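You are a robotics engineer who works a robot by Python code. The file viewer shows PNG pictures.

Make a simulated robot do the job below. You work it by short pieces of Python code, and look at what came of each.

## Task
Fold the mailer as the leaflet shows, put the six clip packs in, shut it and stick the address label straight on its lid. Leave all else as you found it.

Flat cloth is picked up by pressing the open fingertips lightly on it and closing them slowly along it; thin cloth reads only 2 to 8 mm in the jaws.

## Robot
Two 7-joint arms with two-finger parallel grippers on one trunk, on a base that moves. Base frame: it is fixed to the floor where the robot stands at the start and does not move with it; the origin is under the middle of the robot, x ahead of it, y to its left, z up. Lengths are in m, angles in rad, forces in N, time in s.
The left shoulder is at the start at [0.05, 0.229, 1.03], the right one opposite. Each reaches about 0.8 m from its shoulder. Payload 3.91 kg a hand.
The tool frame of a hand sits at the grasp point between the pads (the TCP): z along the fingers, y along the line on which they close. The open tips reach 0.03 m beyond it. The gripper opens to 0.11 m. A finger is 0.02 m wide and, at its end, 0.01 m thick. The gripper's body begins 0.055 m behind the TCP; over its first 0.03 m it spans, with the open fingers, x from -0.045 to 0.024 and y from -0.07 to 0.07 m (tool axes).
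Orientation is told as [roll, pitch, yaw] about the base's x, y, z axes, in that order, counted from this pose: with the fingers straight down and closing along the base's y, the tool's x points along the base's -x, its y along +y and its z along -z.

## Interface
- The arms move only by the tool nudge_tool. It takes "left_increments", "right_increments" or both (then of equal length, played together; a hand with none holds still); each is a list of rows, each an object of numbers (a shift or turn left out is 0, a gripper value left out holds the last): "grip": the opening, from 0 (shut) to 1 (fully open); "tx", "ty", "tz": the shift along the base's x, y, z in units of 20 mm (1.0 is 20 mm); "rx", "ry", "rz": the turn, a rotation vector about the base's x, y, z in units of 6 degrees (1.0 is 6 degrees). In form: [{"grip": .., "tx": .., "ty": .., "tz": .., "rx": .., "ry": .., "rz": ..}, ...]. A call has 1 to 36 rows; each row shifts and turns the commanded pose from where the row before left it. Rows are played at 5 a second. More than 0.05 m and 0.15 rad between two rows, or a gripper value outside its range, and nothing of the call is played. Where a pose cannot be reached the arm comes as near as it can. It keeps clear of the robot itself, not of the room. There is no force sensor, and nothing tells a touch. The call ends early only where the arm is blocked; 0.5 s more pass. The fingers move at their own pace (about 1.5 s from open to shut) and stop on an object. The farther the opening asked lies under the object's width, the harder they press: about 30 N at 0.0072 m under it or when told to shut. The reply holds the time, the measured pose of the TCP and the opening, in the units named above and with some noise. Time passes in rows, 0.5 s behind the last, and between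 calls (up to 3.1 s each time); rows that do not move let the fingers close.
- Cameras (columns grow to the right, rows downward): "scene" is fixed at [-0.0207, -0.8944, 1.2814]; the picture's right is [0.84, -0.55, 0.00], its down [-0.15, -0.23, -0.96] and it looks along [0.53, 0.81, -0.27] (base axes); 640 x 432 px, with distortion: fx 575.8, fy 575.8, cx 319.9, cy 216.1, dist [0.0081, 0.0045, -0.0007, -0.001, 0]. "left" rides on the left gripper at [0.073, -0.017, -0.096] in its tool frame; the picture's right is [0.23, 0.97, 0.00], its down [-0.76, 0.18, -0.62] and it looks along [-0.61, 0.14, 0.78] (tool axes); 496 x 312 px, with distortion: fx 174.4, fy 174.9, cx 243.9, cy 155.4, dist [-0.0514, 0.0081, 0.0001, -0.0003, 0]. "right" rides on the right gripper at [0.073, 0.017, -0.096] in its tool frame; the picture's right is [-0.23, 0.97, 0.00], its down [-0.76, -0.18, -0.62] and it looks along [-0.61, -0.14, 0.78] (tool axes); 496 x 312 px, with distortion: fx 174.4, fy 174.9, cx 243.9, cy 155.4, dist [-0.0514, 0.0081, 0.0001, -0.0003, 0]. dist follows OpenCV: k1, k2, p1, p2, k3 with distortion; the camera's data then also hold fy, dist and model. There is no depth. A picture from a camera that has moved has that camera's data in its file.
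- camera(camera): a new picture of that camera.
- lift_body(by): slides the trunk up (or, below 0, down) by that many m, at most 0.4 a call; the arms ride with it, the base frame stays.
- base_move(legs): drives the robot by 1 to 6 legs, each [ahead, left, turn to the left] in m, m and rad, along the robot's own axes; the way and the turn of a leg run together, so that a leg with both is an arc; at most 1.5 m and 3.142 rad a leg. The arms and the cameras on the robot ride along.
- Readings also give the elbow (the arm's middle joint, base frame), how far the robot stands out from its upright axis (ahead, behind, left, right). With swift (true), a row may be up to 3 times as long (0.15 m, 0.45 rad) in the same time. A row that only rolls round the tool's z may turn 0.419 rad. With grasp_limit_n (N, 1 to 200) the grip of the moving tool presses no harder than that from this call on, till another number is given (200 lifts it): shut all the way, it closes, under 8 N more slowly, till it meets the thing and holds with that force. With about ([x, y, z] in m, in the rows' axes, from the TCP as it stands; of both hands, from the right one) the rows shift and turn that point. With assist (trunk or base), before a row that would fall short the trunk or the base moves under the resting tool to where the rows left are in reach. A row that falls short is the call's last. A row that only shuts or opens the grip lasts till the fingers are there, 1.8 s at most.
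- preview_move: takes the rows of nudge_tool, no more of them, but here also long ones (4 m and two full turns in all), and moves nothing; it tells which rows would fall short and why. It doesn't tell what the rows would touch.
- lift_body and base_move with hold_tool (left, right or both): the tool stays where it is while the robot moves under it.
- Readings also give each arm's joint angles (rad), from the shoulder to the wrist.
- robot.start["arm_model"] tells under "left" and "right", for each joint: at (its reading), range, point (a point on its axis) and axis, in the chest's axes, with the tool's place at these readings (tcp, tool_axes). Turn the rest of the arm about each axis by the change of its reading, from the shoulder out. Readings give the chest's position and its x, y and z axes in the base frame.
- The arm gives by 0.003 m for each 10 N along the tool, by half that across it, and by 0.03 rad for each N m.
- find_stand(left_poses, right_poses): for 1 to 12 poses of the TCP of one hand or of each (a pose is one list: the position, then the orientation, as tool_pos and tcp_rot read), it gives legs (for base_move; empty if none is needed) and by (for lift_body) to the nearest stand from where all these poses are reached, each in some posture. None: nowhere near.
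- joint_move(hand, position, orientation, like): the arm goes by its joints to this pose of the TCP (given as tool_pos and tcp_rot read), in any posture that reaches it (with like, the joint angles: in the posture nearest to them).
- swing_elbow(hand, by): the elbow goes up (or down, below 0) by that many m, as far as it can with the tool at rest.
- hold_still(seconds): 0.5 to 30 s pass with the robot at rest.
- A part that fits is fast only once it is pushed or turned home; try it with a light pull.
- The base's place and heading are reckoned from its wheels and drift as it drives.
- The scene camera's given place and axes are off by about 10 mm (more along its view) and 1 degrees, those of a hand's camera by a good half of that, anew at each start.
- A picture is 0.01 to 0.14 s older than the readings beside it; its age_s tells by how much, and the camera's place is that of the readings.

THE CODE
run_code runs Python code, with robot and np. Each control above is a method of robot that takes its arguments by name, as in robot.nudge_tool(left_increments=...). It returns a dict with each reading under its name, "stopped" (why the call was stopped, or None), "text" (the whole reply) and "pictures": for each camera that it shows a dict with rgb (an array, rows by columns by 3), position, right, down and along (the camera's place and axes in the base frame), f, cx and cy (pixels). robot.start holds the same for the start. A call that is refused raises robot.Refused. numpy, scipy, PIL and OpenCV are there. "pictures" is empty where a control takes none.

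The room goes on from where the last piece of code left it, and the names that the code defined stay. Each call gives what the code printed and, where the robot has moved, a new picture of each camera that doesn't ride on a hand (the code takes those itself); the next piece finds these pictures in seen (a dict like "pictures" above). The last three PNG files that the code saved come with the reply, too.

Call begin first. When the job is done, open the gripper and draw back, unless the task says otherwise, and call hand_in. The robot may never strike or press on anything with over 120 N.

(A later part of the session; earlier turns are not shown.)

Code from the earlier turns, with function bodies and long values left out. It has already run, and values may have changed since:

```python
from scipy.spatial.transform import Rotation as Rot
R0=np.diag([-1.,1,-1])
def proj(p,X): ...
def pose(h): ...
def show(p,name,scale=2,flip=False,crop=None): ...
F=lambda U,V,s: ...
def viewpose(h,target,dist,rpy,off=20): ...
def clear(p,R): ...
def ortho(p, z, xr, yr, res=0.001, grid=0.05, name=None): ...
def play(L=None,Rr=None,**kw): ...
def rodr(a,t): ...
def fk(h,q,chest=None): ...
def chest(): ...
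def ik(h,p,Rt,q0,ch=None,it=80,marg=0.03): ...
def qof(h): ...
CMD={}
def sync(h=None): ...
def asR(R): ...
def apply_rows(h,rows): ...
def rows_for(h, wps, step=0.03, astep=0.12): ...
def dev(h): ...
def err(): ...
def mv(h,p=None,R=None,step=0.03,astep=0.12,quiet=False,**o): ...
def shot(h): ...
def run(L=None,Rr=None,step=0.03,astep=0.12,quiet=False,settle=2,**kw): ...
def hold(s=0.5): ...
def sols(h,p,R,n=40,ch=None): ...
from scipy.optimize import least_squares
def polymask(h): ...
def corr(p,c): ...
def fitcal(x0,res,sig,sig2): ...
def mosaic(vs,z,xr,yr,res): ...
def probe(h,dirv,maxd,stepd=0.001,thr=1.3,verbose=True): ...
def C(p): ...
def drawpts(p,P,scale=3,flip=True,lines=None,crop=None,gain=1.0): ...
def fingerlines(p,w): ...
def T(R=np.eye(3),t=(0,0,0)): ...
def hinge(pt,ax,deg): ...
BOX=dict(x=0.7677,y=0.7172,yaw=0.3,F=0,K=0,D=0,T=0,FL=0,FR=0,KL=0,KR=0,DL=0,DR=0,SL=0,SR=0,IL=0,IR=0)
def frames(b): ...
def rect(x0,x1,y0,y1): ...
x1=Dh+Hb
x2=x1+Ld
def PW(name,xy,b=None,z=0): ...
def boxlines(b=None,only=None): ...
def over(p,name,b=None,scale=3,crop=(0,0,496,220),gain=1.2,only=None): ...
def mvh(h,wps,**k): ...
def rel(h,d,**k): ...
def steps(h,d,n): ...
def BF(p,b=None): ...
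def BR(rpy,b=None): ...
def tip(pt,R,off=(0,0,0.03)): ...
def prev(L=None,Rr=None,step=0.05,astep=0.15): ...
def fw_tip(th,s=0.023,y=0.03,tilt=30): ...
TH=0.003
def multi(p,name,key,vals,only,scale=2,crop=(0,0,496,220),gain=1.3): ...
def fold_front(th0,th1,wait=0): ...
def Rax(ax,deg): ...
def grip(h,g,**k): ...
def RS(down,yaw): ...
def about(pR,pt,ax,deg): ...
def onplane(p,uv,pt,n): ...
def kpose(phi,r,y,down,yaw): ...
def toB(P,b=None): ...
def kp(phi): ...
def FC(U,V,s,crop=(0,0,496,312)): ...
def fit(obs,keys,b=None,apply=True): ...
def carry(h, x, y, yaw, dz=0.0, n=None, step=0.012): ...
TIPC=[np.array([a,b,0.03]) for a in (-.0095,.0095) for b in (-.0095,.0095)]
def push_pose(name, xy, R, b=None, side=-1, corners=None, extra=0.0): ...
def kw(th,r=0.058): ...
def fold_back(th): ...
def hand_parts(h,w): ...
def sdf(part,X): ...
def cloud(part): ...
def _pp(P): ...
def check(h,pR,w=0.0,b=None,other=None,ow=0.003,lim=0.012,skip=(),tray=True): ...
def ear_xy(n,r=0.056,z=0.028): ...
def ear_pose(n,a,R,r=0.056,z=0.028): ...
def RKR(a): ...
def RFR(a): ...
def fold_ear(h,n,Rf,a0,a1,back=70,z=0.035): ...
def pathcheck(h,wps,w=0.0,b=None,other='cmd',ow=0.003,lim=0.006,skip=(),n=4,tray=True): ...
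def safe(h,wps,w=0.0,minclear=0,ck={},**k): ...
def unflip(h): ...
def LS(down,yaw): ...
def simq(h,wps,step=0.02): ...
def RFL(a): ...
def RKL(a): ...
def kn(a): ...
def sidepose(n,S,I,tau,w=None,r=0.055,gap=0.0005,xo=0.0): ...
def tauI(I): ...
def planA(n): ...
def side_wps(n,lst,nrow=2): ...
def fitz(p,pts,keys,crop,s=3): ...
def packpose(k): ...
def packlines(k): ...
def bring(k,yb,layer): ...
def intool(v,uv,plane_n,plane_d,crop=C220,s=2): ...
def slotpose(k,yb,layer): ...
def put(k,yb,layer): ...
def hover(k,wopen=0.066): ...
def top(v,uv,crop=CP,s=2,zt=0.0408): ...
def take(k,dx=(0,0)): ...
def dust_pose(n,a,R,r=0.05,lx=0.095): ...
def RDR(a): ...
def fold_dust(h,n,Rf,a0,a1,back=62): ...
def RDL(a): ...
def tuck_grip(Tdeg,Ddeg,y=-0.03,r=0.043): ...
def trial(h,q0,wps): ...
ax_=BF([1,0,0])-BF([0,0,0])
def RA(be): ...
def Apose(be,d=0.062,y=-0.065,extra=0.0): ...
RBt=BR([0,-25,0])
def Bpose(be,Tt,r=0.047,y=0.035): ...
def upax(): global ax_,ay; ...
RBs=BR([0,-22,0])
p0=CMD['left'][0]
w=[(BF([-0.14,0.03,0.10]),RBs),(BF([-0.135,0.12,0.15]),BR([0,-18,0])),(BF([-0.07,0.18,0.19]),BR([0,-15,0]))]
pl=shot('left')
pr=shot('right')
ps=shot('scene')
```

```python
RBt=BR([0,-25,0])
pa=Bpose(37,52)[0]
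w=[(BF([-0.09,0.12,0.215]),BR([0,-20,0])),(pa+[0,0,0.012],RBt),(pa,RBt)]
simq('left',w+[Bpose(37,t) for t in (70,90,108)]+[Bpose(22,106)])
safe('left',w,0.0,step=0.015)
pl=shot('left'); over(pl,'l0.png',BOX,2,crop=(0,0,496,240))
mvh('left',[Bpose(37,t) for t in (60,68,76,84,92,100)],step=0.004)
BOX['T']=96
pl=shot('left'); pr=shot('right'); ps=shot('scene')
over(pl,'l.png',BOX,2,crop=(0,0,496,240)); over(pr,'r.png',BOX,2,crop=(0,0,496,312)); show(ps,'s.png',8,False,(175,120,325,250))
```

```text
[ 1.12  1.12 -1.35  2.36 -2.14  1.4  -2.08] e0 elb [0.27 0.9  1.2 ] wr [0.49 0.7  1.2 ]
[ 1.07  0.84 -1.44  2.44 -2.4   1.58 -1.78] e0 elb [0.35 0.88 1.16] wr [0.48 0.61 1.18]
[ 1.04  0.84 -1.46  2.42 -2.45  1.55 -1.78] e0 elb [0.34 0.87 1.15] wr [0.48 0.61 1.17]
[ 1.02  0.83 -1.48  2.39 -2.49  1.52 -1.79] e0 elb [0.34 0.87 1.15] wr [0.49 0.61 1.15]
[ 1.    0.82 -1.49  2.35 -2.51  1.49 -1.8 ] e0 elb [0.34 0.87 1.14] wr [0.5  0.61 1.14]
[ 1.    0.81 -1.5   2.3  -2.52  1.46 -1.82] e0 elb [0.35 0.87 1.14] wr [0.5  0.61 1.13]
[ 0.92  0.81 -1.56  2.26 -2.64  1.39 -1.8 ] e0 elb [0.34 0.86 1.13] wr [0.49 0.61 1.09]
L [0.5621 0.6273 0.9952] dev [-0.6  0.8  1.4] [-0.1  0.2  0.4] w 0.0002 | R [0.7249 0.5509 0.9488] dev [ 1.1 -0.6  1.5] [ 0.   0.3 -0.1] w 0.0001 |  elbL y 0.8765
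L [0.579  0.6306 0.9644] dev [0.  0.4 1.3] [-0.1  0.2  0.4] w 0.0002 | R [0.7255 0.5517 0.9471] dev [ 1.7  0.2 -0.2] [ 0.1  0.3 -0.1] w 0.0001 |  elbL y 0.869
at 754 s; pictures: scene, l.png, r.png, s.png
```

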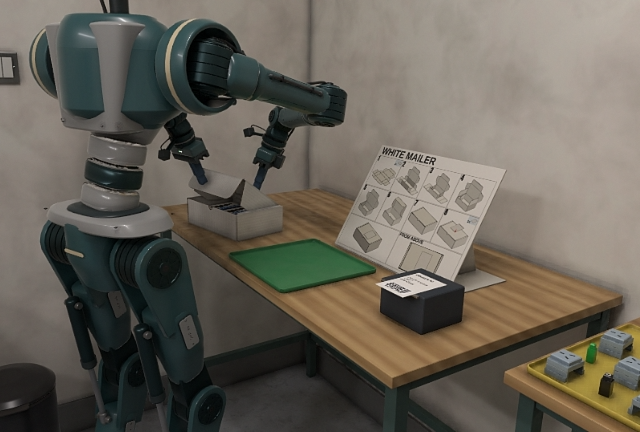

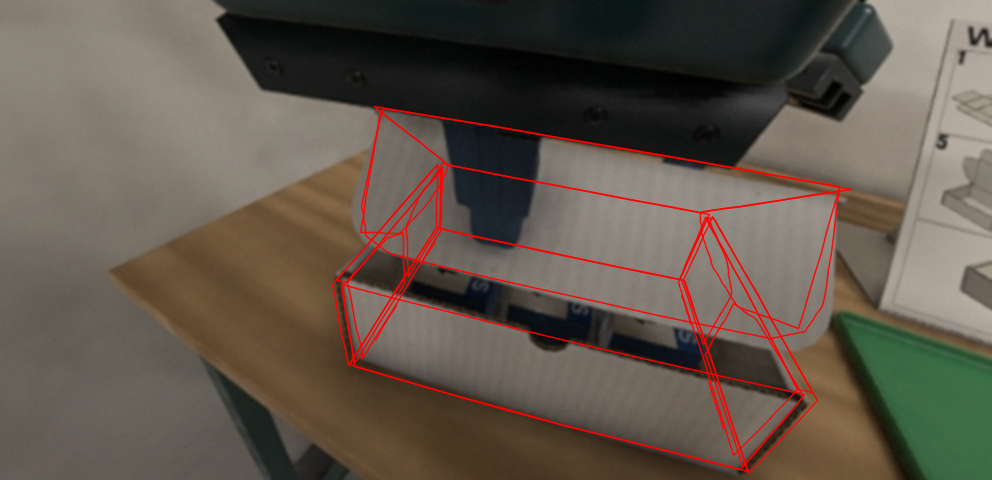

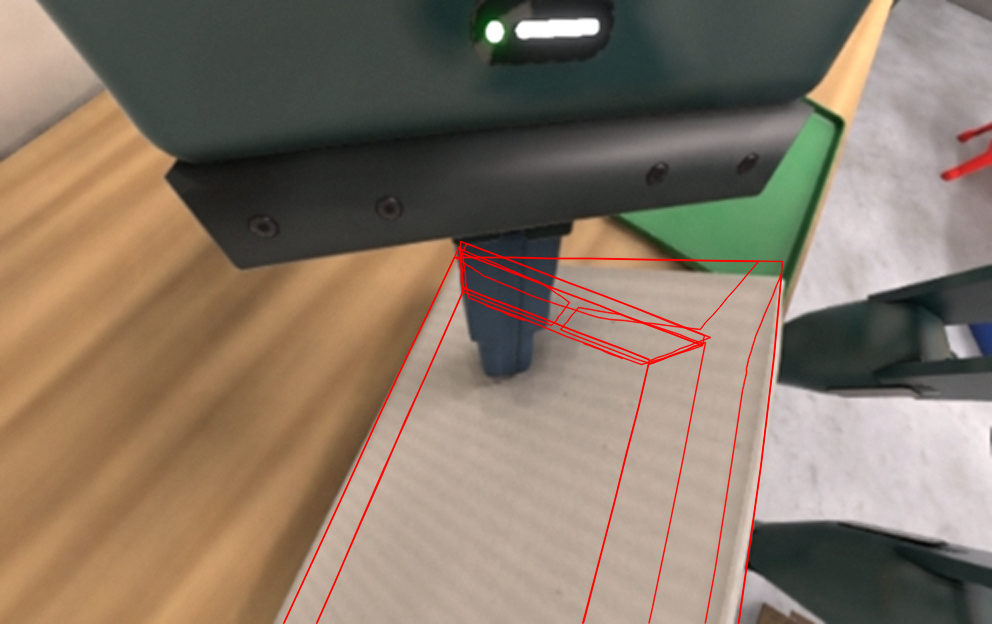

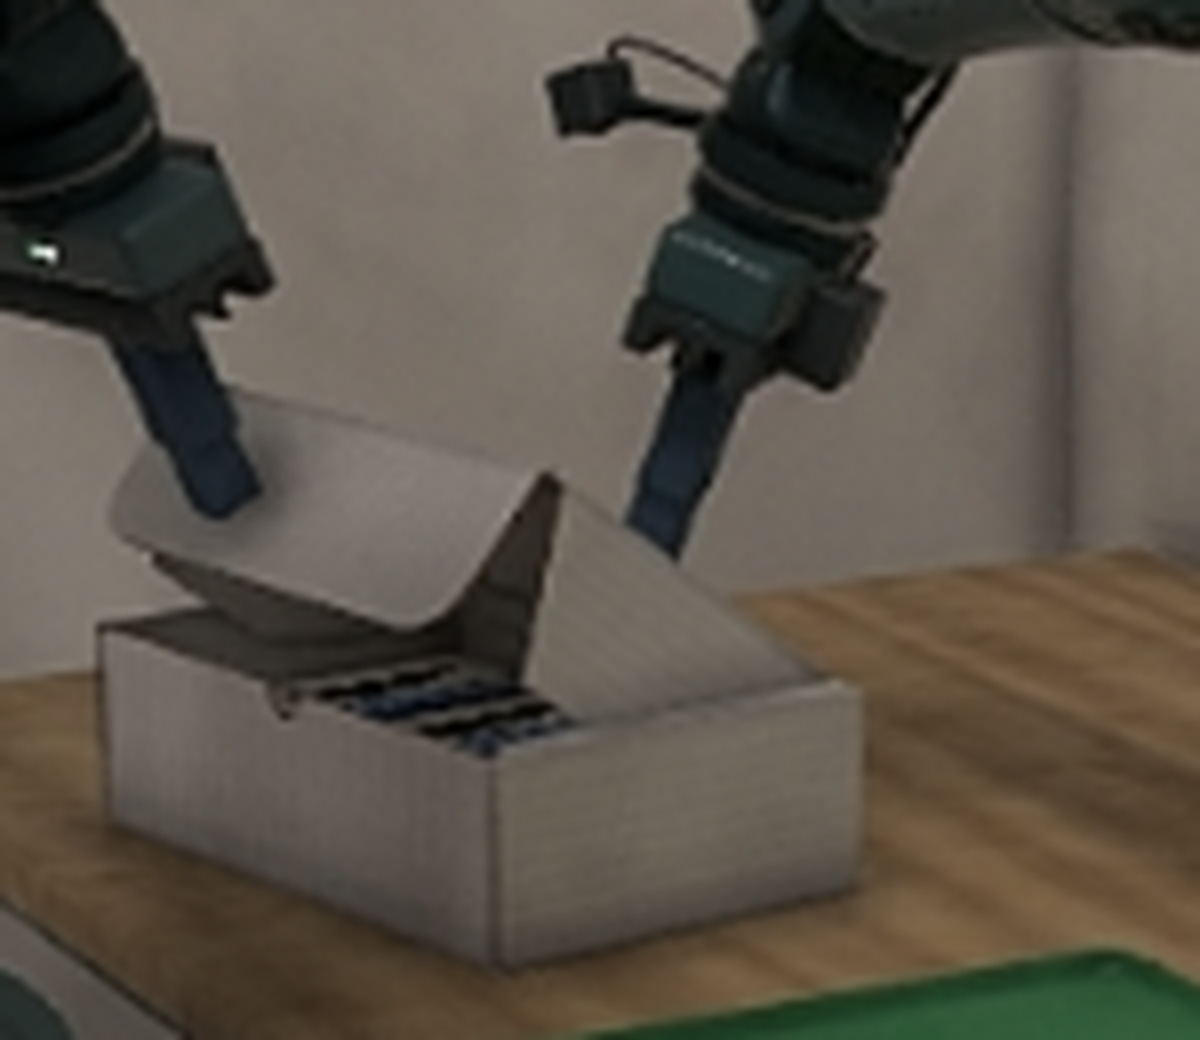

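```python
CC=(0,0,496,240)
show(pl,'l.png',4,True,(70,0,350,200))
obs=[(pl,FC(335,274,2,CC),'F',(-0.1543,0.1272),-0.003),(pl,FC(352,358,2,CC),'F',(-0.0798,0.1272),-0.003),(pl,FC(810,405,2,CC),'F',(-0.1543,-0.1272),-0.003),(pl,FC(740,473,2,CC),'F',(-0.0798,-0.1272),-0.003)]
b=fit(obs,['x','y','yaw'],apply=False)
obs2=[(pr,F(783,275,2),'D',(x2,-0.115),-0.003)]
b=fit(obs2,['D'],b=b,apply=False)
b['T']=84
over(pl,'l2.png',b,4,crop=(70,0,350,200)); over(pr,'r.png',b,2,crop=(0,0,496,312))
```

```text
{'x': 0.675, 'y': 0.6169, 'yaw': 10.9} res px [0.1 1.8 1.9 1.8]
{'D': 55.7} res px [1.1]
at 754 s; pictures: l.png, l2.png, r.png
```

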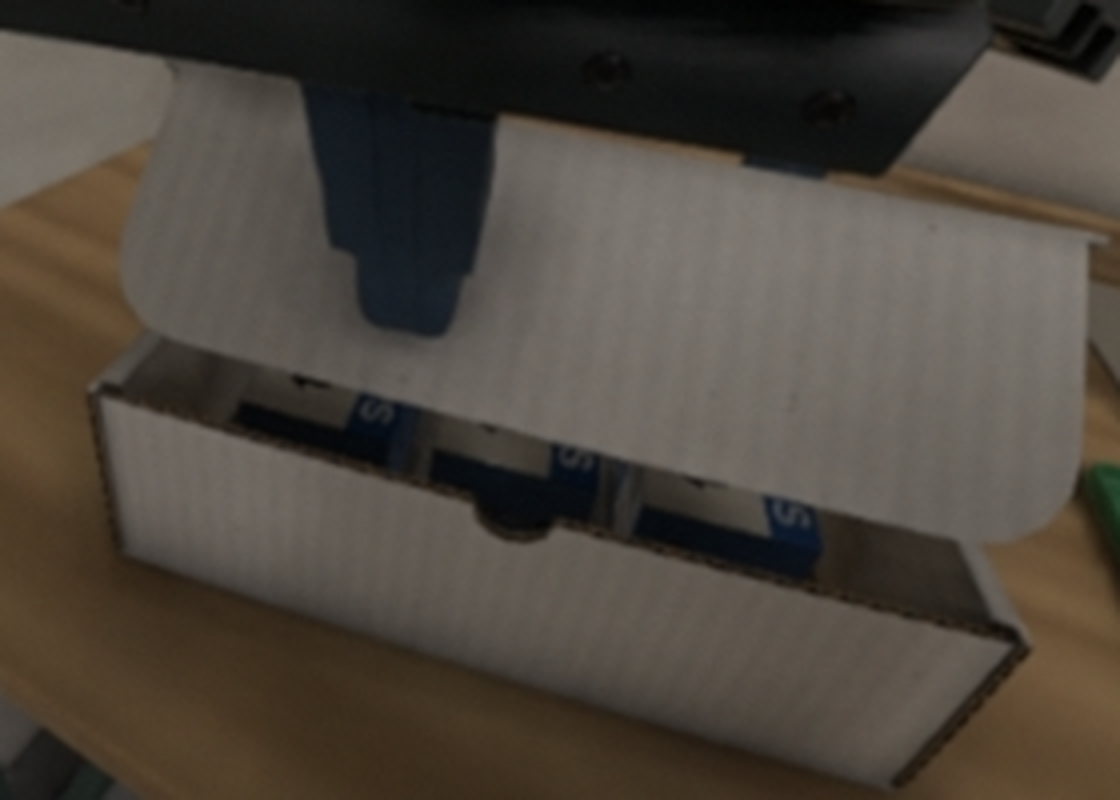

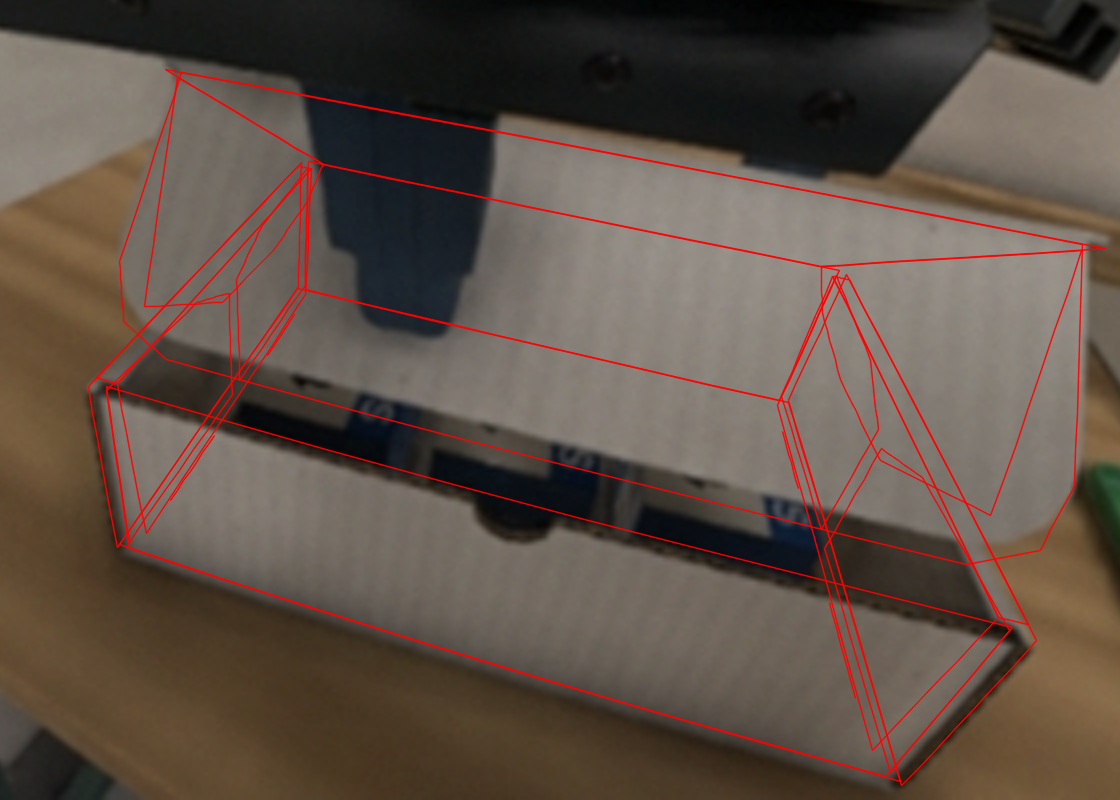

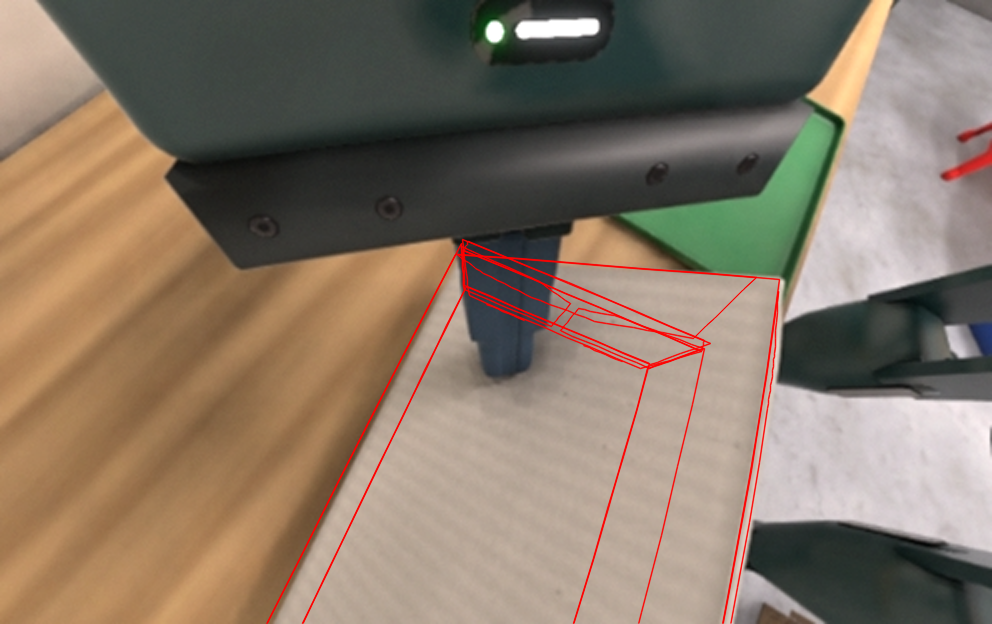

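```python
BOX.update(x=b['x'],y=b['y'],yaw=b['yaw'],D=b['D'],T=83); upax()
def gap(h,name,pR=None,b=None):
    p,R=pR or pose(h); M=np.linalg.inv(frames(b or BOX)[name]); Q=np.array([(M@np.append(p+R@c,1))[:3] for c in TIPC]); 
    return Q[:,:2].mean(0).round(4),round(float(Q[:,2].max()+TH),4)
print(TIPC); print(gap('right','D'),gap('right','D',CMD['right']),gap('left','T'),gap('left','T',CMD['left']))
RBt=BR([0,-25,10])
for be,T_ in ((34,60),(34,85),(34,108),(22,106)):
    A_=Apose(be,d=0.032,y=-0.035,extra=0.004); B_=Bpose(be,T_,y=-0.01)
    bb=dict(BOX,D=90-be,T=T_)
    print(be,T_,check('left',B_,b=bb,other=A_,lim=0.03),check('right',A_,b=bb,other=B_,lim=0.03))
simq('left',[Bpose(34,60,y=-0.01),Bpose(34,108,y=-0.01),Bpose(22,106,y=-0.01)])
simq('right',[Apose(34,d=0.032,y=-0.035),Apose(20,d=0.032,y=-0.035),Apose(0,d=0.032,y=-0.035),Apose(0,d=0.13,y=-0.0)])
```

```text
[array([-0.0095, -0.0095,  0.03  ]), array([-0.0095,  0.0095,  0.03  ]), array([ 0.0095, -0.0095,  0.03  ]), array([0.0095, 0.0095, 0.03  ])]
(array([ 0.2191, -0.0647]), 0.0025) (array([ 0.2205, -0.0647]), 0.0034) (array([0.3548, 0.0321]), 0.0039) (array([0.3557, 0.0316]), 0.0047)
34 60 {} {'f2t-D': -2}
34 85 {} {'f2t-D': -2}
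34 108 {} {'f2t-D': -2}
22 106 {} {'f2t-D': -2}
[ 0.98  0.61 -1.48  2.34 -2.54  1.72 -1.58] e0 elb [0.39 0.84 1.12] wr [0.5  0.56 1.15]
[ 0.96  0.61 -1.5   2.24 -2.58  1.64 -1.62] e0 elb [0.39 0.83 1.11] wr [0.52 0.56 1.12]
[ 0.9   0.61 -1.56  2.2  -2.67  1.58 -1.6 ] e0 elb [0.38 0.83 1.1 ] wr [0.51 0.56 1.09]
[ 1.28  0.21 -1.6   1.16  1.69 -1.16  2.07] e0 elb [0.72 0.25 1.17] wr [0.8  0.53 1.11]
[ 1.3   0.19 -1.66  1.19  1.62 -1.16  2.2 ] e0 elb [0.72 0.26 1.18] wr [0.78 0.55 1.11]
[ 1.31  0.15 -1.72  1.2   1.55 -1.17  2.3 ] e0 elb [0.72 0.27 1.18] wr [0.76 0.56 1.1 ]
[ 1.31  0.09 -1.77  1.45  1.43 -1.14  2.65] e0 elb [0.71 0.29 1.18] wr [0.66 0.57 1.1 ]
at 754 s; pictures: none, as the robot has not moved
```

```python
Rh=BR([0,-12,10])
rid=PW('D',(x2,0.01),BOX,-0.003); print(toB(rid))
H=tip(rid+[0,0,-0.001]+0.002*ax_,Rh)
w=[(Bpose(34,70,y=0.032)[0],CMD['left'][1]),(Bpose(34,48,y=0.025)[0],RBt),(H[0]+[0,0,0.02]-0.015*ax_,Rh),(H[0]+[0,0,0.012],Rh)]
simq('left',w+[H])
print(pathcheck('left',w,b=dict(BOX,T=60),lim=0.02))
mvh('left',w,step=0.008); BOX['T']=60
mvh('left',[H],step=0.004)
pr=shot('right'); ps=shot('scene'); pl=shot('left')
over(pl,'l.png',BOX,2,crop=(0,0,496,240)); over(pr,'r.png',BOX,2,crop=(0,0,496,312)); show(ps,'s.png',8,False,(175,120,325,250))
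```

```text
[-0.0466  0.01    0.1668]
[ 0.99  0.83 -1.48  2.37 -2.51  1.51 -1.8 ] e0 elb [0.34 0.87 1.14] wr [0.49 0.61 1.14]
[ 1.    0.76 -1.45  2.4  -2.49  1.66 -1.63] e0 elb [0.36 0.86 1.14] wr [0.49 0.59 1.16]
[ 1.12  0.63 -1.31  2.15 -2.09  1.72 -1.77] e0 elb [0.41 0.85 1.15] wr [0.57 0.6  1.2 ]
[ 1.12  0.61 -1.31  2.09 -2.1   1.69 -1.8 ] e0 elb [0.41 0.84 1.15] wr [0.59 0.6  1.2 ]
[ 1.1   0.61 -1.33  2.08 -2.13  1.67 -1.81] e0 elb [0.41 0.84 1.15] wr [0.59 0.6  1.18]
[(0, 0.25, {'f1t-T': -6, 'f2t-T': -4}), (0, 0.5, {'f1t-T': -5, 'f2t-T': -4}), (0, 0.75, {'f1t-T': -5, 'f2t-T': -4}), (0, 1.0, {'f1t-T': -5, 'f2t-T': -4}), (1, 0.25, {'f2t-T': -1}), (3, 0.5, {'body-other': 19}), (3, 0.75, {'body-other': 15}), (3, 1.0, {'body-other': 12})]
L [0.6237 0.6163 1.0097] dev [ 0.2  0.3 -0.4] [0.3 0.1 0.4] w 0.0002 | R [0.7259 0.5517 0.9473] dev [2.1 0.2 0. ] [ 0.3  0.3 -0.1] w 0.0001 |  elbL y 0.8425
L [0.6233 0.6172 0.9992] dev [-0.2  1.2  1.1] [ 0.2 -0.   0.2] w 0.0002 | R [0.7255 0.5515 0.9467] dev [ 1.7  0.  -0.6] [ 0.3  0.3 -0.1] w 0.0001 |  elbL y 0.8429
at 759 s; pictures: scene, l.png, r.png, s.png
```

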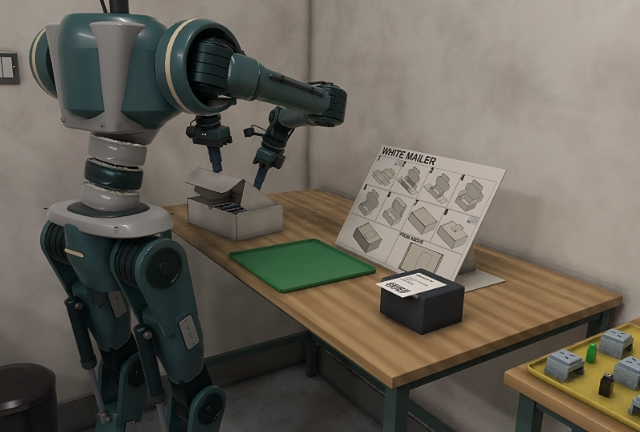

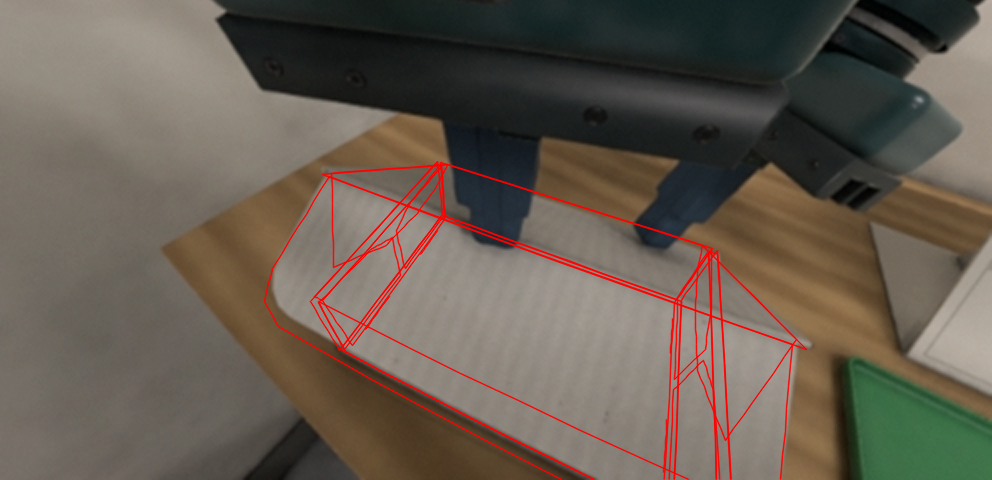

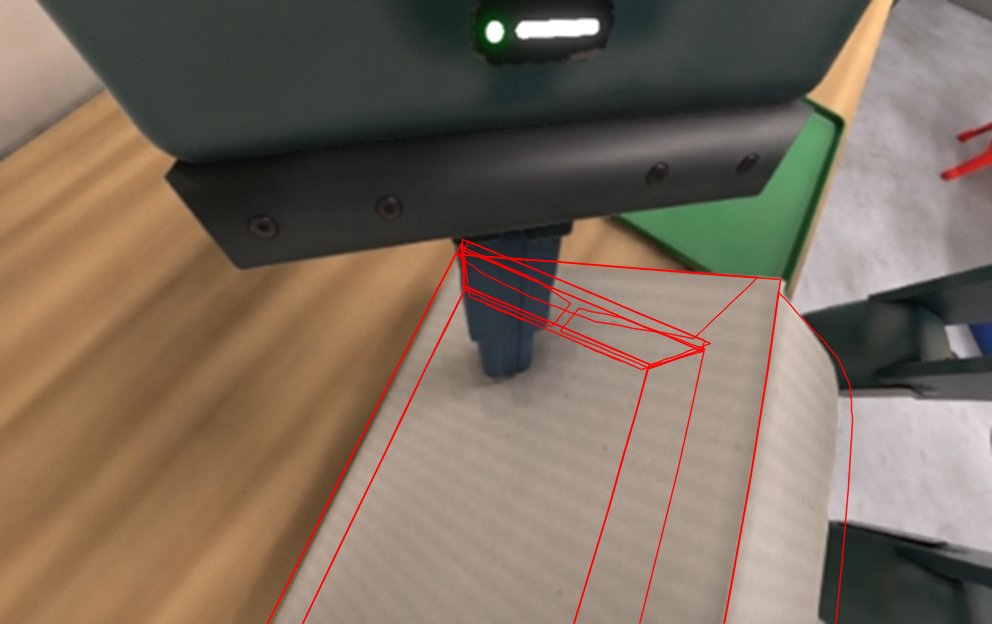

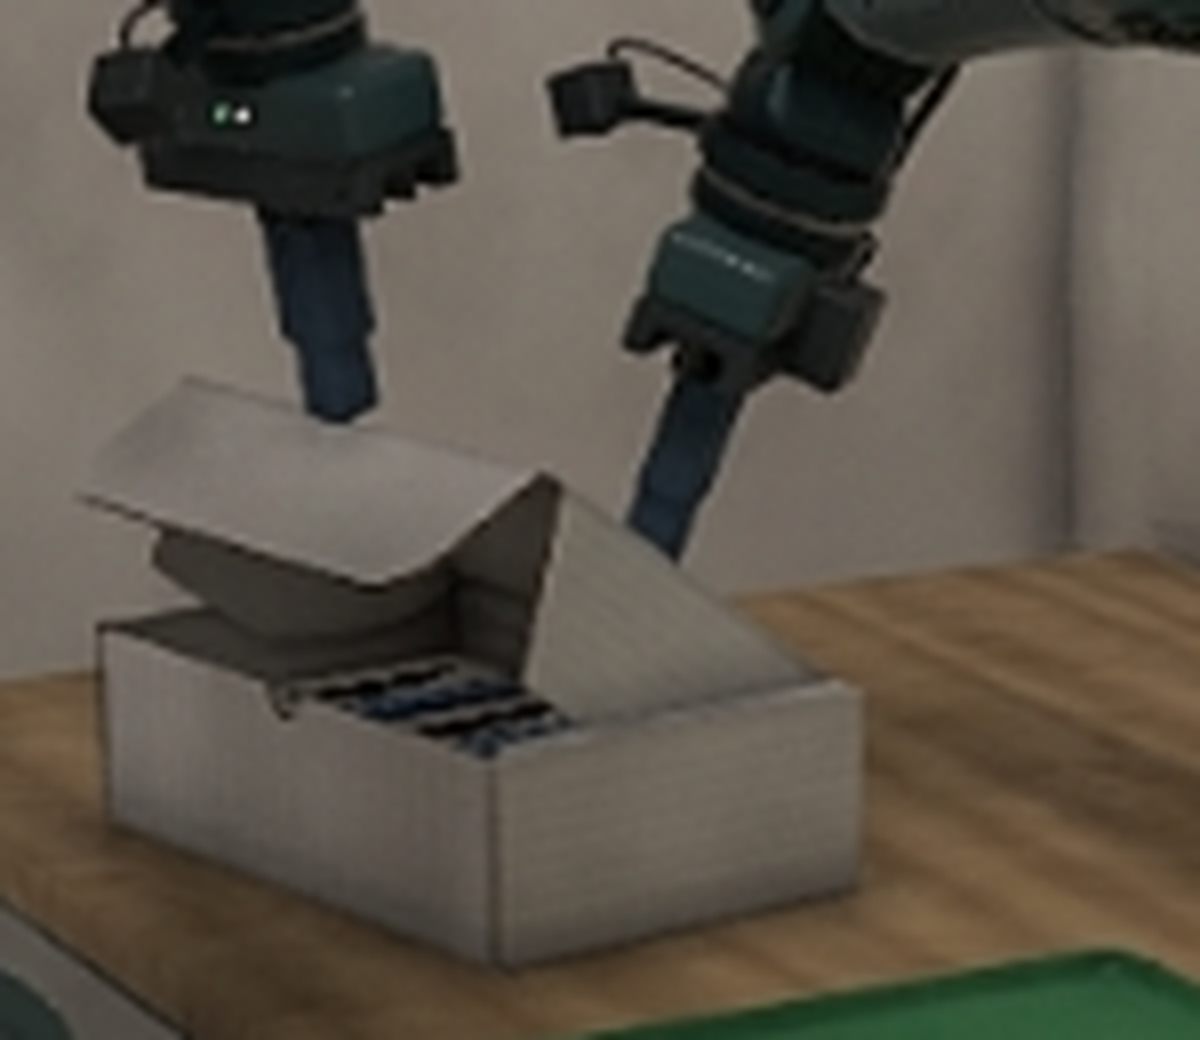

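```python
rel('left',[0,0,-0.004])
A2=lambda be,ex=0.0044:Apose(be,d=0.032,y=-0.035,extra=ex)
w=[Apose(34,d=0.06,y=-0.065,extra=-0.005),A2(33,-0.005),A2(33,0.002)]
print(pathcheck('right',w,lim=0.02))
mvh('right',w,step=0.006)
mvh('right',[A2(32.5)],step=0.002)
BOX['D']=57; BOX['T']=63
pr=shot('right'); ps=shot('scene'); pl=shot('left')
over(pl,'l.png',BOX,2,crop=(0,0,496,240)); over(pr,'r.png',BOX,2,crop=(0,0,496,312)); show(ps,'s.png',8,False,(175,120,325,250))
```

```text
L [0.6233 0.6186 0.9942] dev [-0.2  2.6  0.1] [0.1 0.1 0.3] w 0.0002 | R [0.7256 0.5516 0.9468] dev [ 1.8  0.1 -0.5] [ 0.1  0.1 -0.1] w 0.0001 |  elbL y 0.8399
[(0, 0.25, {'cam-other': 17}), (0, 0.5, {'cam-other': 20}), (2, 1.0, {'f2t-D': -2})]
L [0.6232 0.6186 0.9941] dev [-0.3  2.6 -0. ] [ 0.2 -0.   0.3] w 0.0002 | R [0.7444 0.5838 0.9301] dev [-0.5 -1.4 -0.8] [ 0.2 -0.  -0.1] w 0.0001 |  elbL y 0.8399
L [0.6232 0.6186 0.9941] dev [-0.3  2.6 -0. ] [0.1 0.1 0.3] w 0.0002 | R [0.7454 0.5841 0.9292] dev [ 2.1 -0.9  0.5] [ 0.4  0.1 -0. ] w 0.0001 |  elbL y 0.8399
at 763 s; pictures: scene, l.png, r.png, s.png
```

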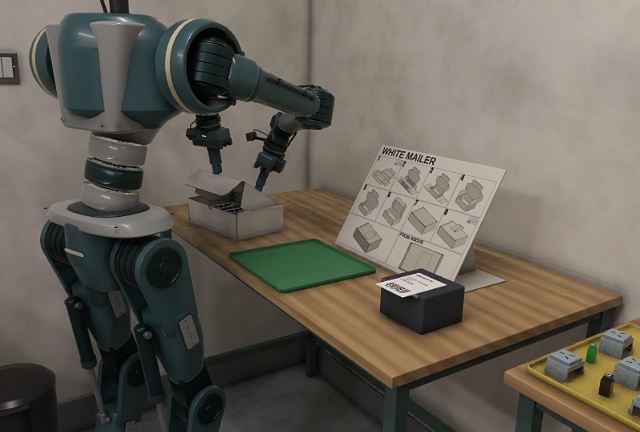

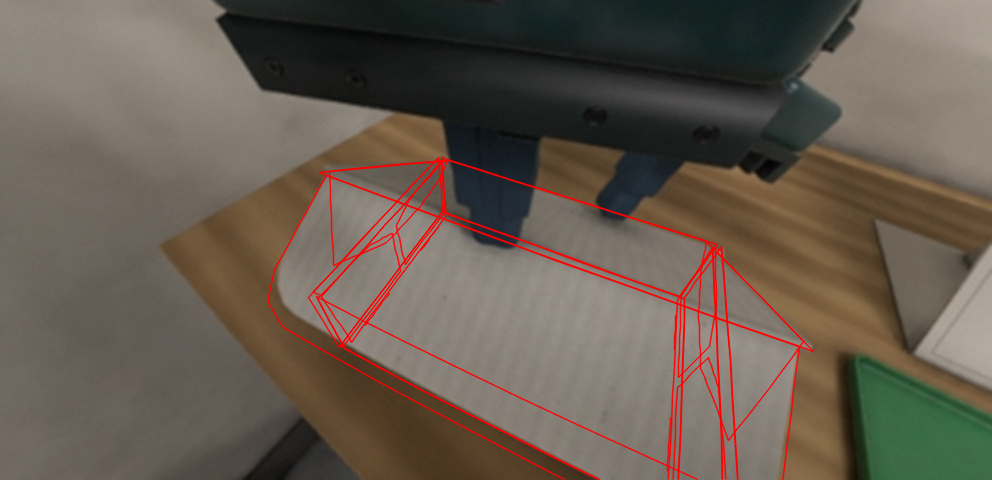

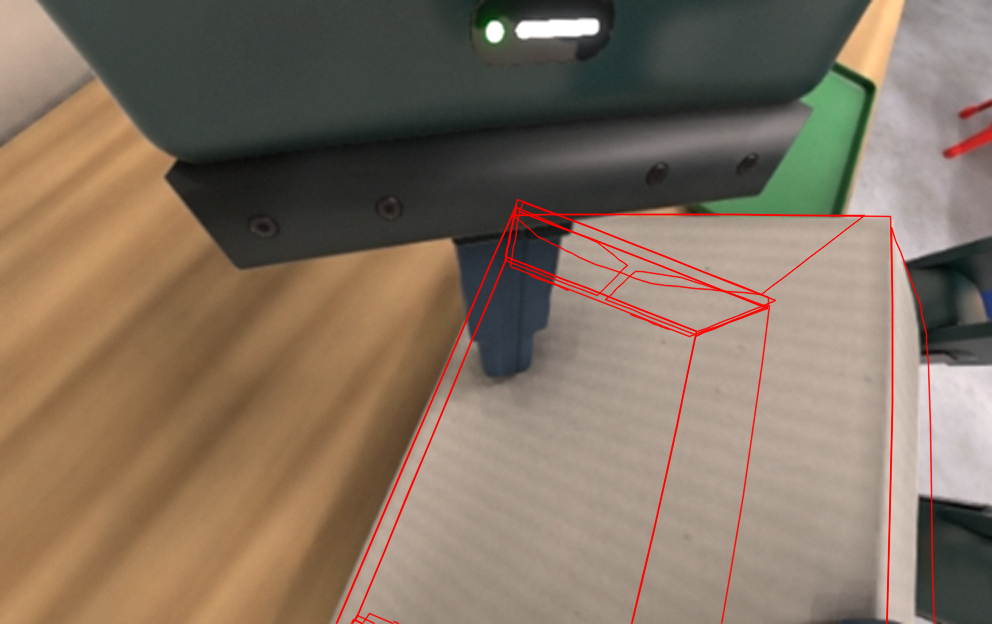

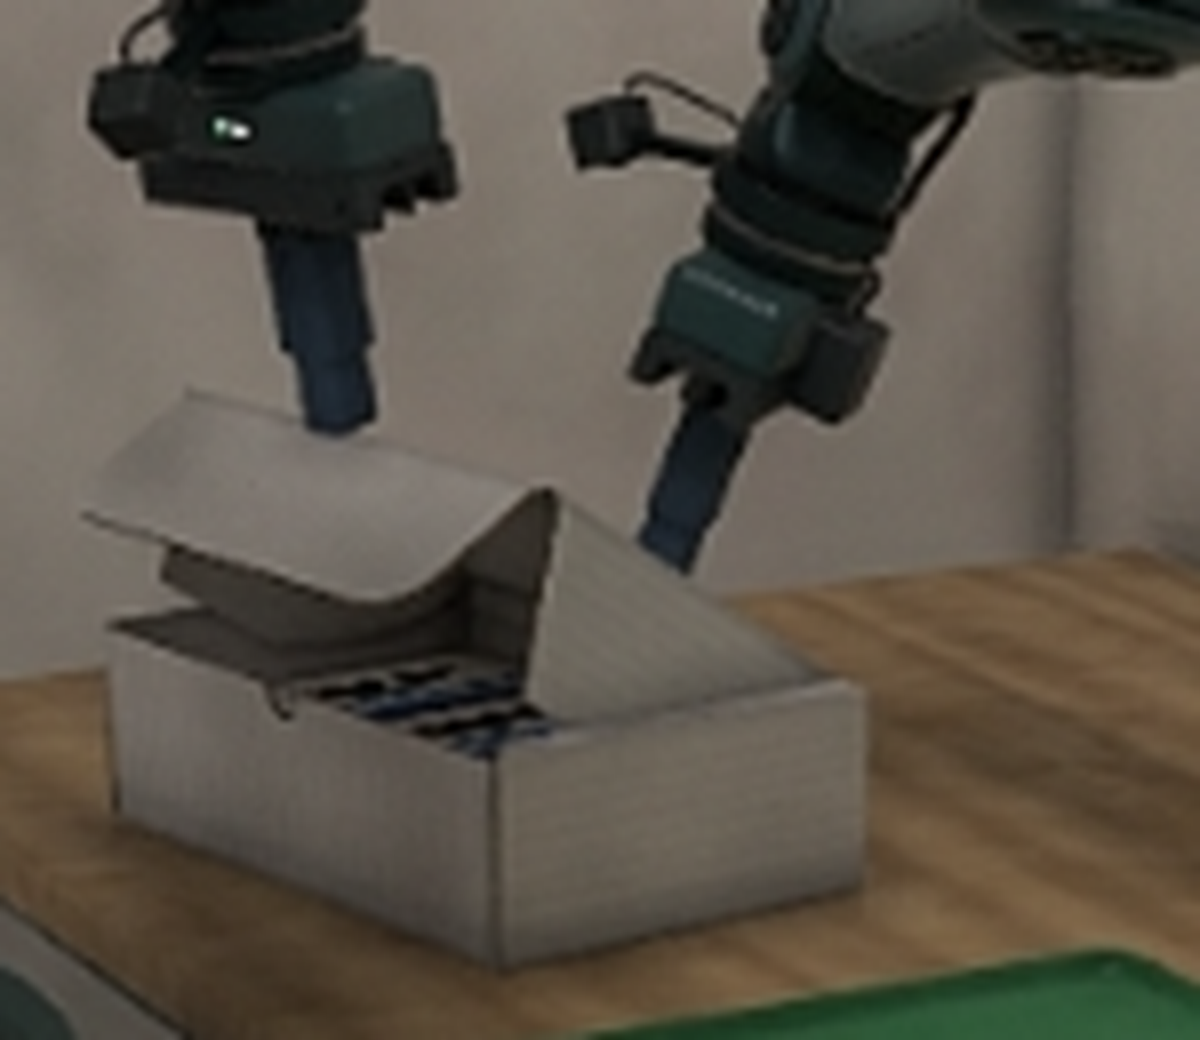

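```python
def B2(be,Tt,r=0.045,y=-0.018,ex=0.003): return push_pose('T',(x2+r,y),RBt,dict(BOX,D=90-be,T=Tt),extra=ex)
pH=CMD['left'][0]
w=[(pH+[0,0,0.014],Rh),(B2(33,40)[0]+[0,0,0.005],RBt),B2(33,52)]
simq('left',w+[B2(33,105),B2(22,106)])
safe('left',w,step=0.008,minclear=-3)
mvh('left',[B2(33,t) for t in (62,70,78,86,94)],step=0.004)
BOX['T']=94
pr=shot('right'); ps=shot('scene'); pl=shot('left')
over(pl,'l.png',BOX,3,crop=(70,0,400,220)); over(pr,'r.png',BOX,2,crop=(0,0,496,312)); show(ps,'s.png',8,False,(175,120,325,250))
```

```text
[ 1.12  0.61 -1.32  2.08 -2.11  1.68 -1.81] e0 elb [0.41 0.84 1.15] wr [0.59 0.6  1.19]
[ 1.04  0.59 -1.49  2.36 -2.48  1.76 -1.54] e0 elb [0.4  0.83 1.13] wr [0.5  0.55 1.17]
[ 1.01  0.59 -1.52  2.33 -2.52  1.72 -1.55] e0 elb [0.4  0.83 1.12] wr [0.5  0.55 1.15]
[ 0.99  0.58 -1.54  2.22 -2.57  1.62 -1.59] e0 elb [0.4  0.83 1.12] wr [0.52 0.55 1.12]
[ 0.94  0.58 -1.59  2.18 -2.65  1.57 -1.58] e0 elb [0.39 0.83 1.11] wr [0.51 0.55 1.09]
L [0.576  0.5783 0.9805] dev [1.  1.2 2.1] [-0.1 -0.   0.4] w 0.0002 | R [0.7457 0.5842 0.9296] dev [ 2.4 -0.8  0.9] [ 0.4  0.1 -0.1] w 0.0001 |  elbL y 0.8311
L [0.5885 0.5805 0.9573] dev [-1.4  0.6  1.7] [0.1 0.1 0.6] w 0.0002 | R [0.7453 0.5842 0.9293] dev [ 2.  -0.8  0.6] [ 0.4  0.1 -0.1] w 0.0001 |  elbL y 0.828
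at 769 s; pictures: scene, l.png, r.png, s.png
```

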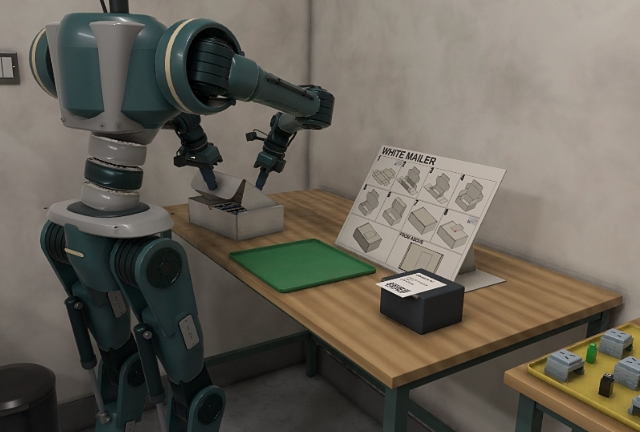

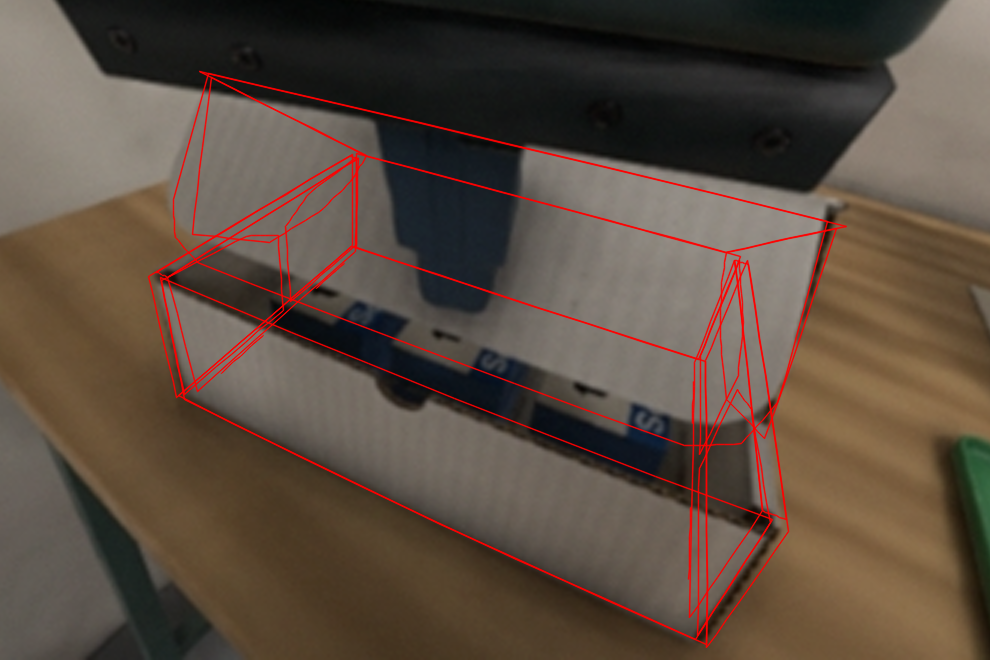

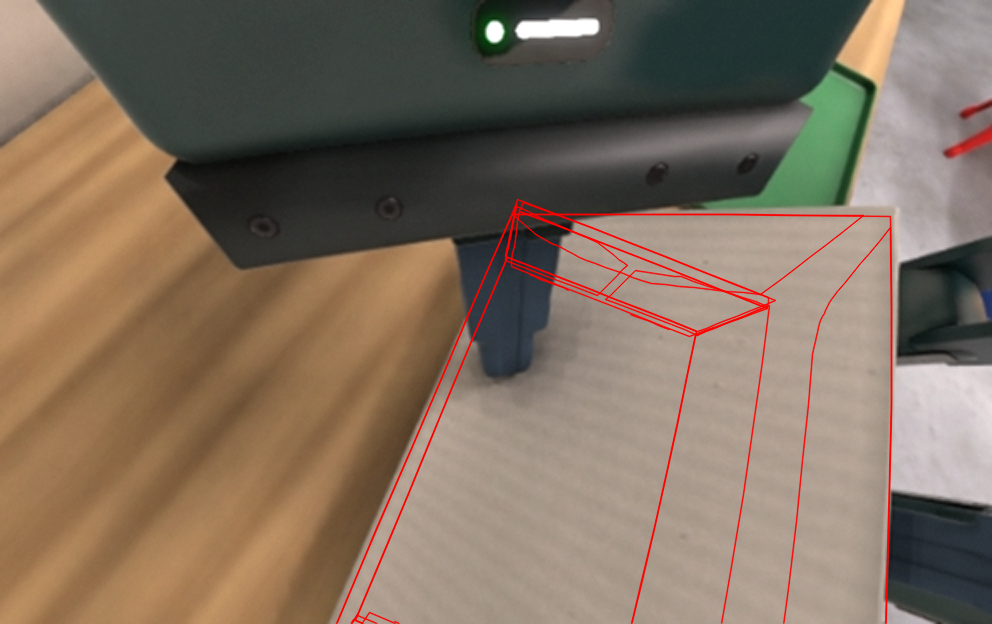

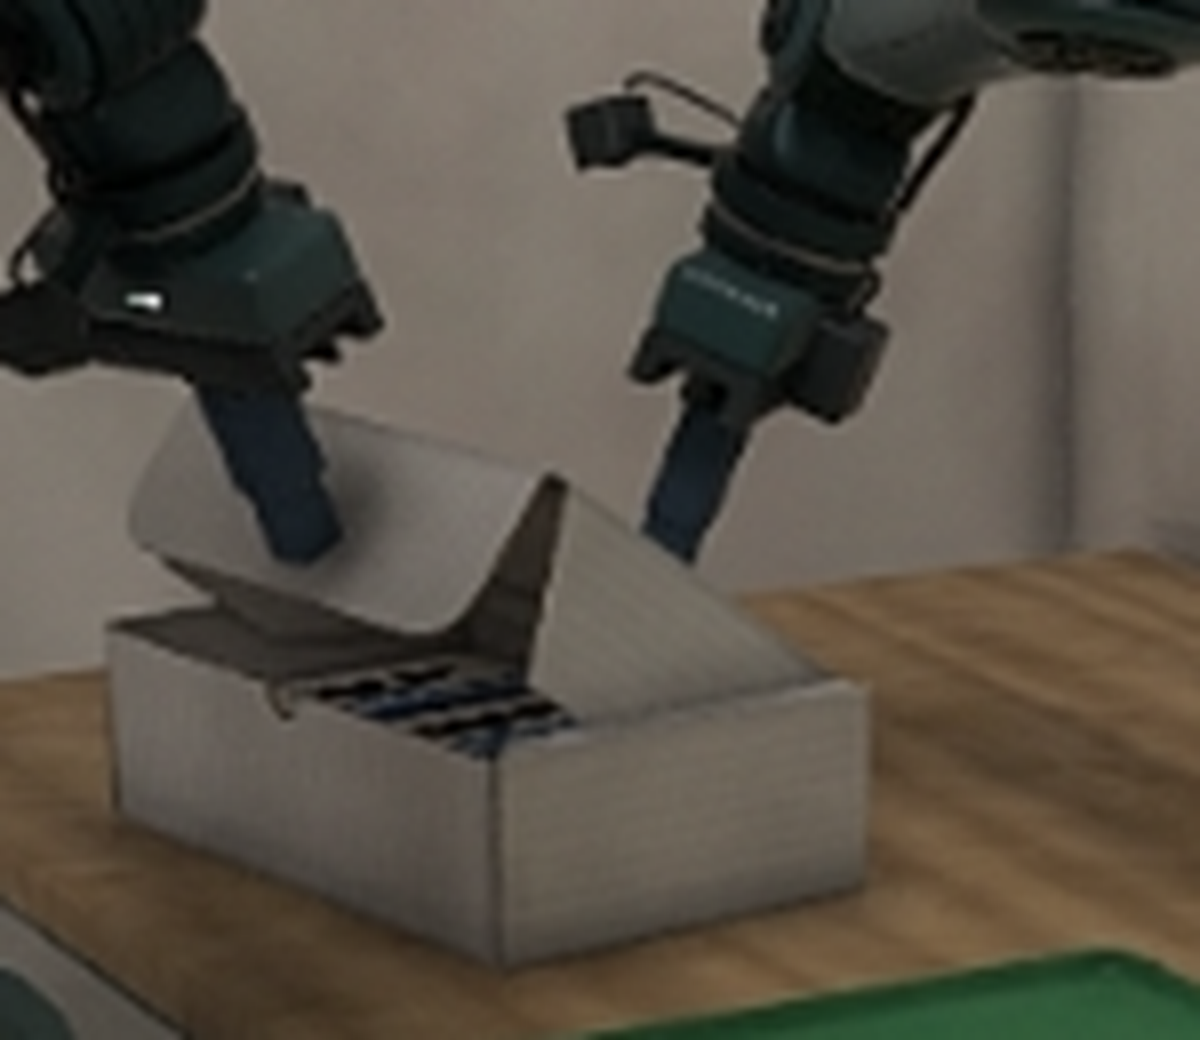

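```python
SC=lambda U,V,s=8,o=(175,120):(o[0]+(U+.5)/s-.5,o[1]+(V+.5)/s-.5)
def jointfit(pts,edges,keys,b=None,Tk0=0.067,fitTk=True,soff=None):
    b=dict(b or BOX); nk=len(keys)
    def res(x):
        b.update(dict(zip(keys,x[:nk]))); off=x[nk:nk+2] if soff is None else np.array(soff); Tk_=x[nk+2] if fitTk else Tk0; out=[]
        pj=lambda p,P:(proj(p,P)+off) if p['hand']=='scene' else proj(C(p),P)
        for p,uv,P in pts:
            P=BF(P,b) if not isinstance(P[0],str) else PW(P[0],P[1],b,P[2])
            out+=list((pj(p,P)[0]-uv)*(2 if p['hand']=='scene' else 1))
        for p,uv in edges:
            u=pj(p,np.array([PW('T',(x2+Tk_,y),b,-0.003) for y in np.linspace(-.11,.11,45)])); i=np.argmin(np.linalg.norm(u-uv,axis=1)); i=min(max(i,1),43)
            t=u[i+1]-u[i-1]; t/=np.linalg.norm(t); d=np.array(uv)-u[i]; out.append((t[0]*d[1]-t[1]*d[0])*(2 if p['hand']=='scene' else 1))
        return np.array(out+[1e-4*x[nk],1e-4*x[nk+1],(x[nk+2]-Tk0)*10])
    s=least_squares(res,[b[k] for k in keys]+[0,0,Tk0],x_scale=[0.01 if k in 'xy' else 3 for k in keys]+[3,3,0.01]); r=res(s.x)
    print({k:round(float(b[k]),4 if k in 'xy' else 1) for k in keys},'soff',s.x[nk:nk+2].round(2),'Tk',s.x[-1].round(4)); print(r.round(1))
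    return b,s.x[nk:]
cr=(70,0,400,220)
cFLt,cFLb,cFRt,cFRb,cBRt,cBRb=[-.0828,.129,.076],[-.0828,.129,-.002],[-.0828,-.129,.076],[-.0828,-.129,-.002],[.082,-.129,.076],[.082,-.129,-.002]
LR=('D',(x2,-0.116),-0.003)
pts=[(pl,FC(152,273,3,cr),cFLt),(pl,FC(183,395,3,cr),cFLb),(pl,FC(780,530,3,cr),cFRt),(pl,FC(697,642,3,cr),cFRb),(pl,FC(846,203,3,cr),LR),
 (ps,SC(107,622),cFLt),(ps,SC(116,812),cFLb),(ps,SC(497,760),cFRt),(ps,SC(500,968),cFRb),(ps,SC(868,686),cBRt),(ps,SC(866,886),cBRb),(ps,SC(562,478),LR)]
edges=[(pl,FC(330,290,3,cr)),(pl,FC(500,360,3,cr)),(pl,FC(680,418,3,cr)),(ps,SC(170,555)),(ps,SC(300,602)),(ps,SC(400,630))]
b,ex=jointfit(pts,edges,['x','y','yaw','D','T'])
print(gap('left','T',b=b),gap('left','T',CMD['left'],b=b),gap('right','D',b=b),gap('right','D',CMD['right'],b=b))
show(pl,'l.png',4,True,(100,0,380,200))
```

```text
{'x': 0.6794, 'y': 0.619, 'yaw': 9.5, 'D': 56.1, 'T': 79.9} soff [-4.16  3.78] Tk 0.0681
[ 0.2  3.   1.2  2.5 -1.2  0.7 -1.1 -2.2  1.   0.3 -1.9  0.6 -1.1  3.
 -0.1 -1.1  1.2  2.1  1.7 -2.6  3.  -0.8 -2.7 -1.3 -0.1 -1.5  1.5  1.
 -0.8 -0.2 -0.   0.   0. ]
(array([ 0.3623, -0.0204]), 0.008) (array([ 0.3625, -0.0213]), 0.0101) (array([ 0.191 , -0.0359]), 0.0047) (array([ 0.1921, -0.035 ]), 0.0062)
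at 769 s; pictures: l.png
```

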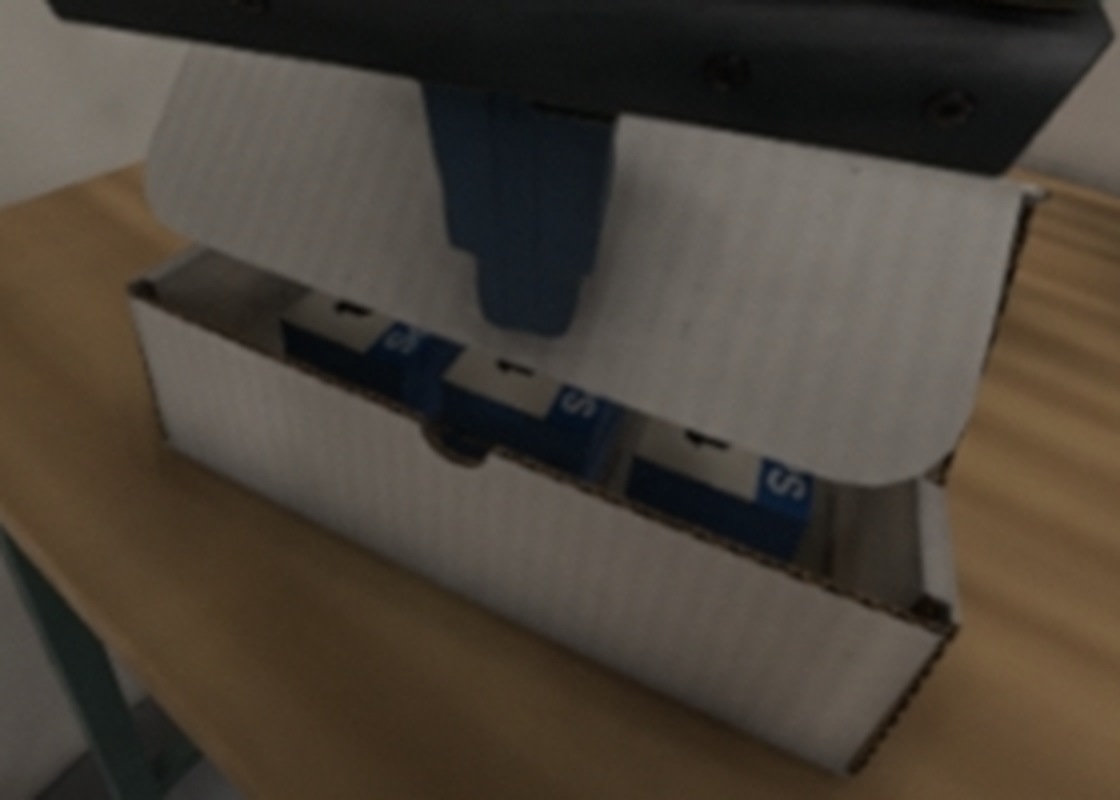

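```python
BOX.update({k:b[k] for k in ['x','y','yaw','D','T']}); upax()
Rr_now=CMD['right'][1]
def A3(be,ex=0.0062,d=0.0353,y=-0.035,R=None): return push_pose('D',(x1+d,y),Rr_now if R is None else R,dict(BOX,D=90-be),extra=ex)
def B3(be,Tt,r=0.044,y=-0.021,ex=0.009): return B2(be,Tt,r,y,ex)
print(A3(33.9)[0]-CMD['right'][0],B3(33.9,80,r=0.0507)[0]-CMD['left'][0])
seq=[(33.5,86,0.049),(33,92,0.047),(32,97,0.045),(31,102,0.044)]
run([B3(be,t,r)+(dict(n=2),) for be,t,r in seq],[A3(be)+(dict(n=2),) for be,t,r in seq])
BOX['D']=59; BOX['T']=102
pr=shot('right'); ps=shot('scene'); pl=shot('left')
show(pl,'l.png',4,True,(100,0,380,200)); over(pl,'l2.png',BOX,4,crop=(100,0,380,200)); show(ps,'s.png',8,False,(175,120,325,250))
```

```text
[ 0.  0. -0.] [-0.0007  0.0002  0.0006]
L [0.5999 0.5817 0.9472] dev [-2.4 -0.6  1. ] [0.  0.3 0.5] w 0.0002 | R [0.7444 0.5844 0.928 ] dev [ 2.1 -0.4  0.8] [ 0.   0.  -0.6] w 0.0001 |  elbL y 0.8271
at 771 s; pictures: scene, l.png, l2.png, s.png
```

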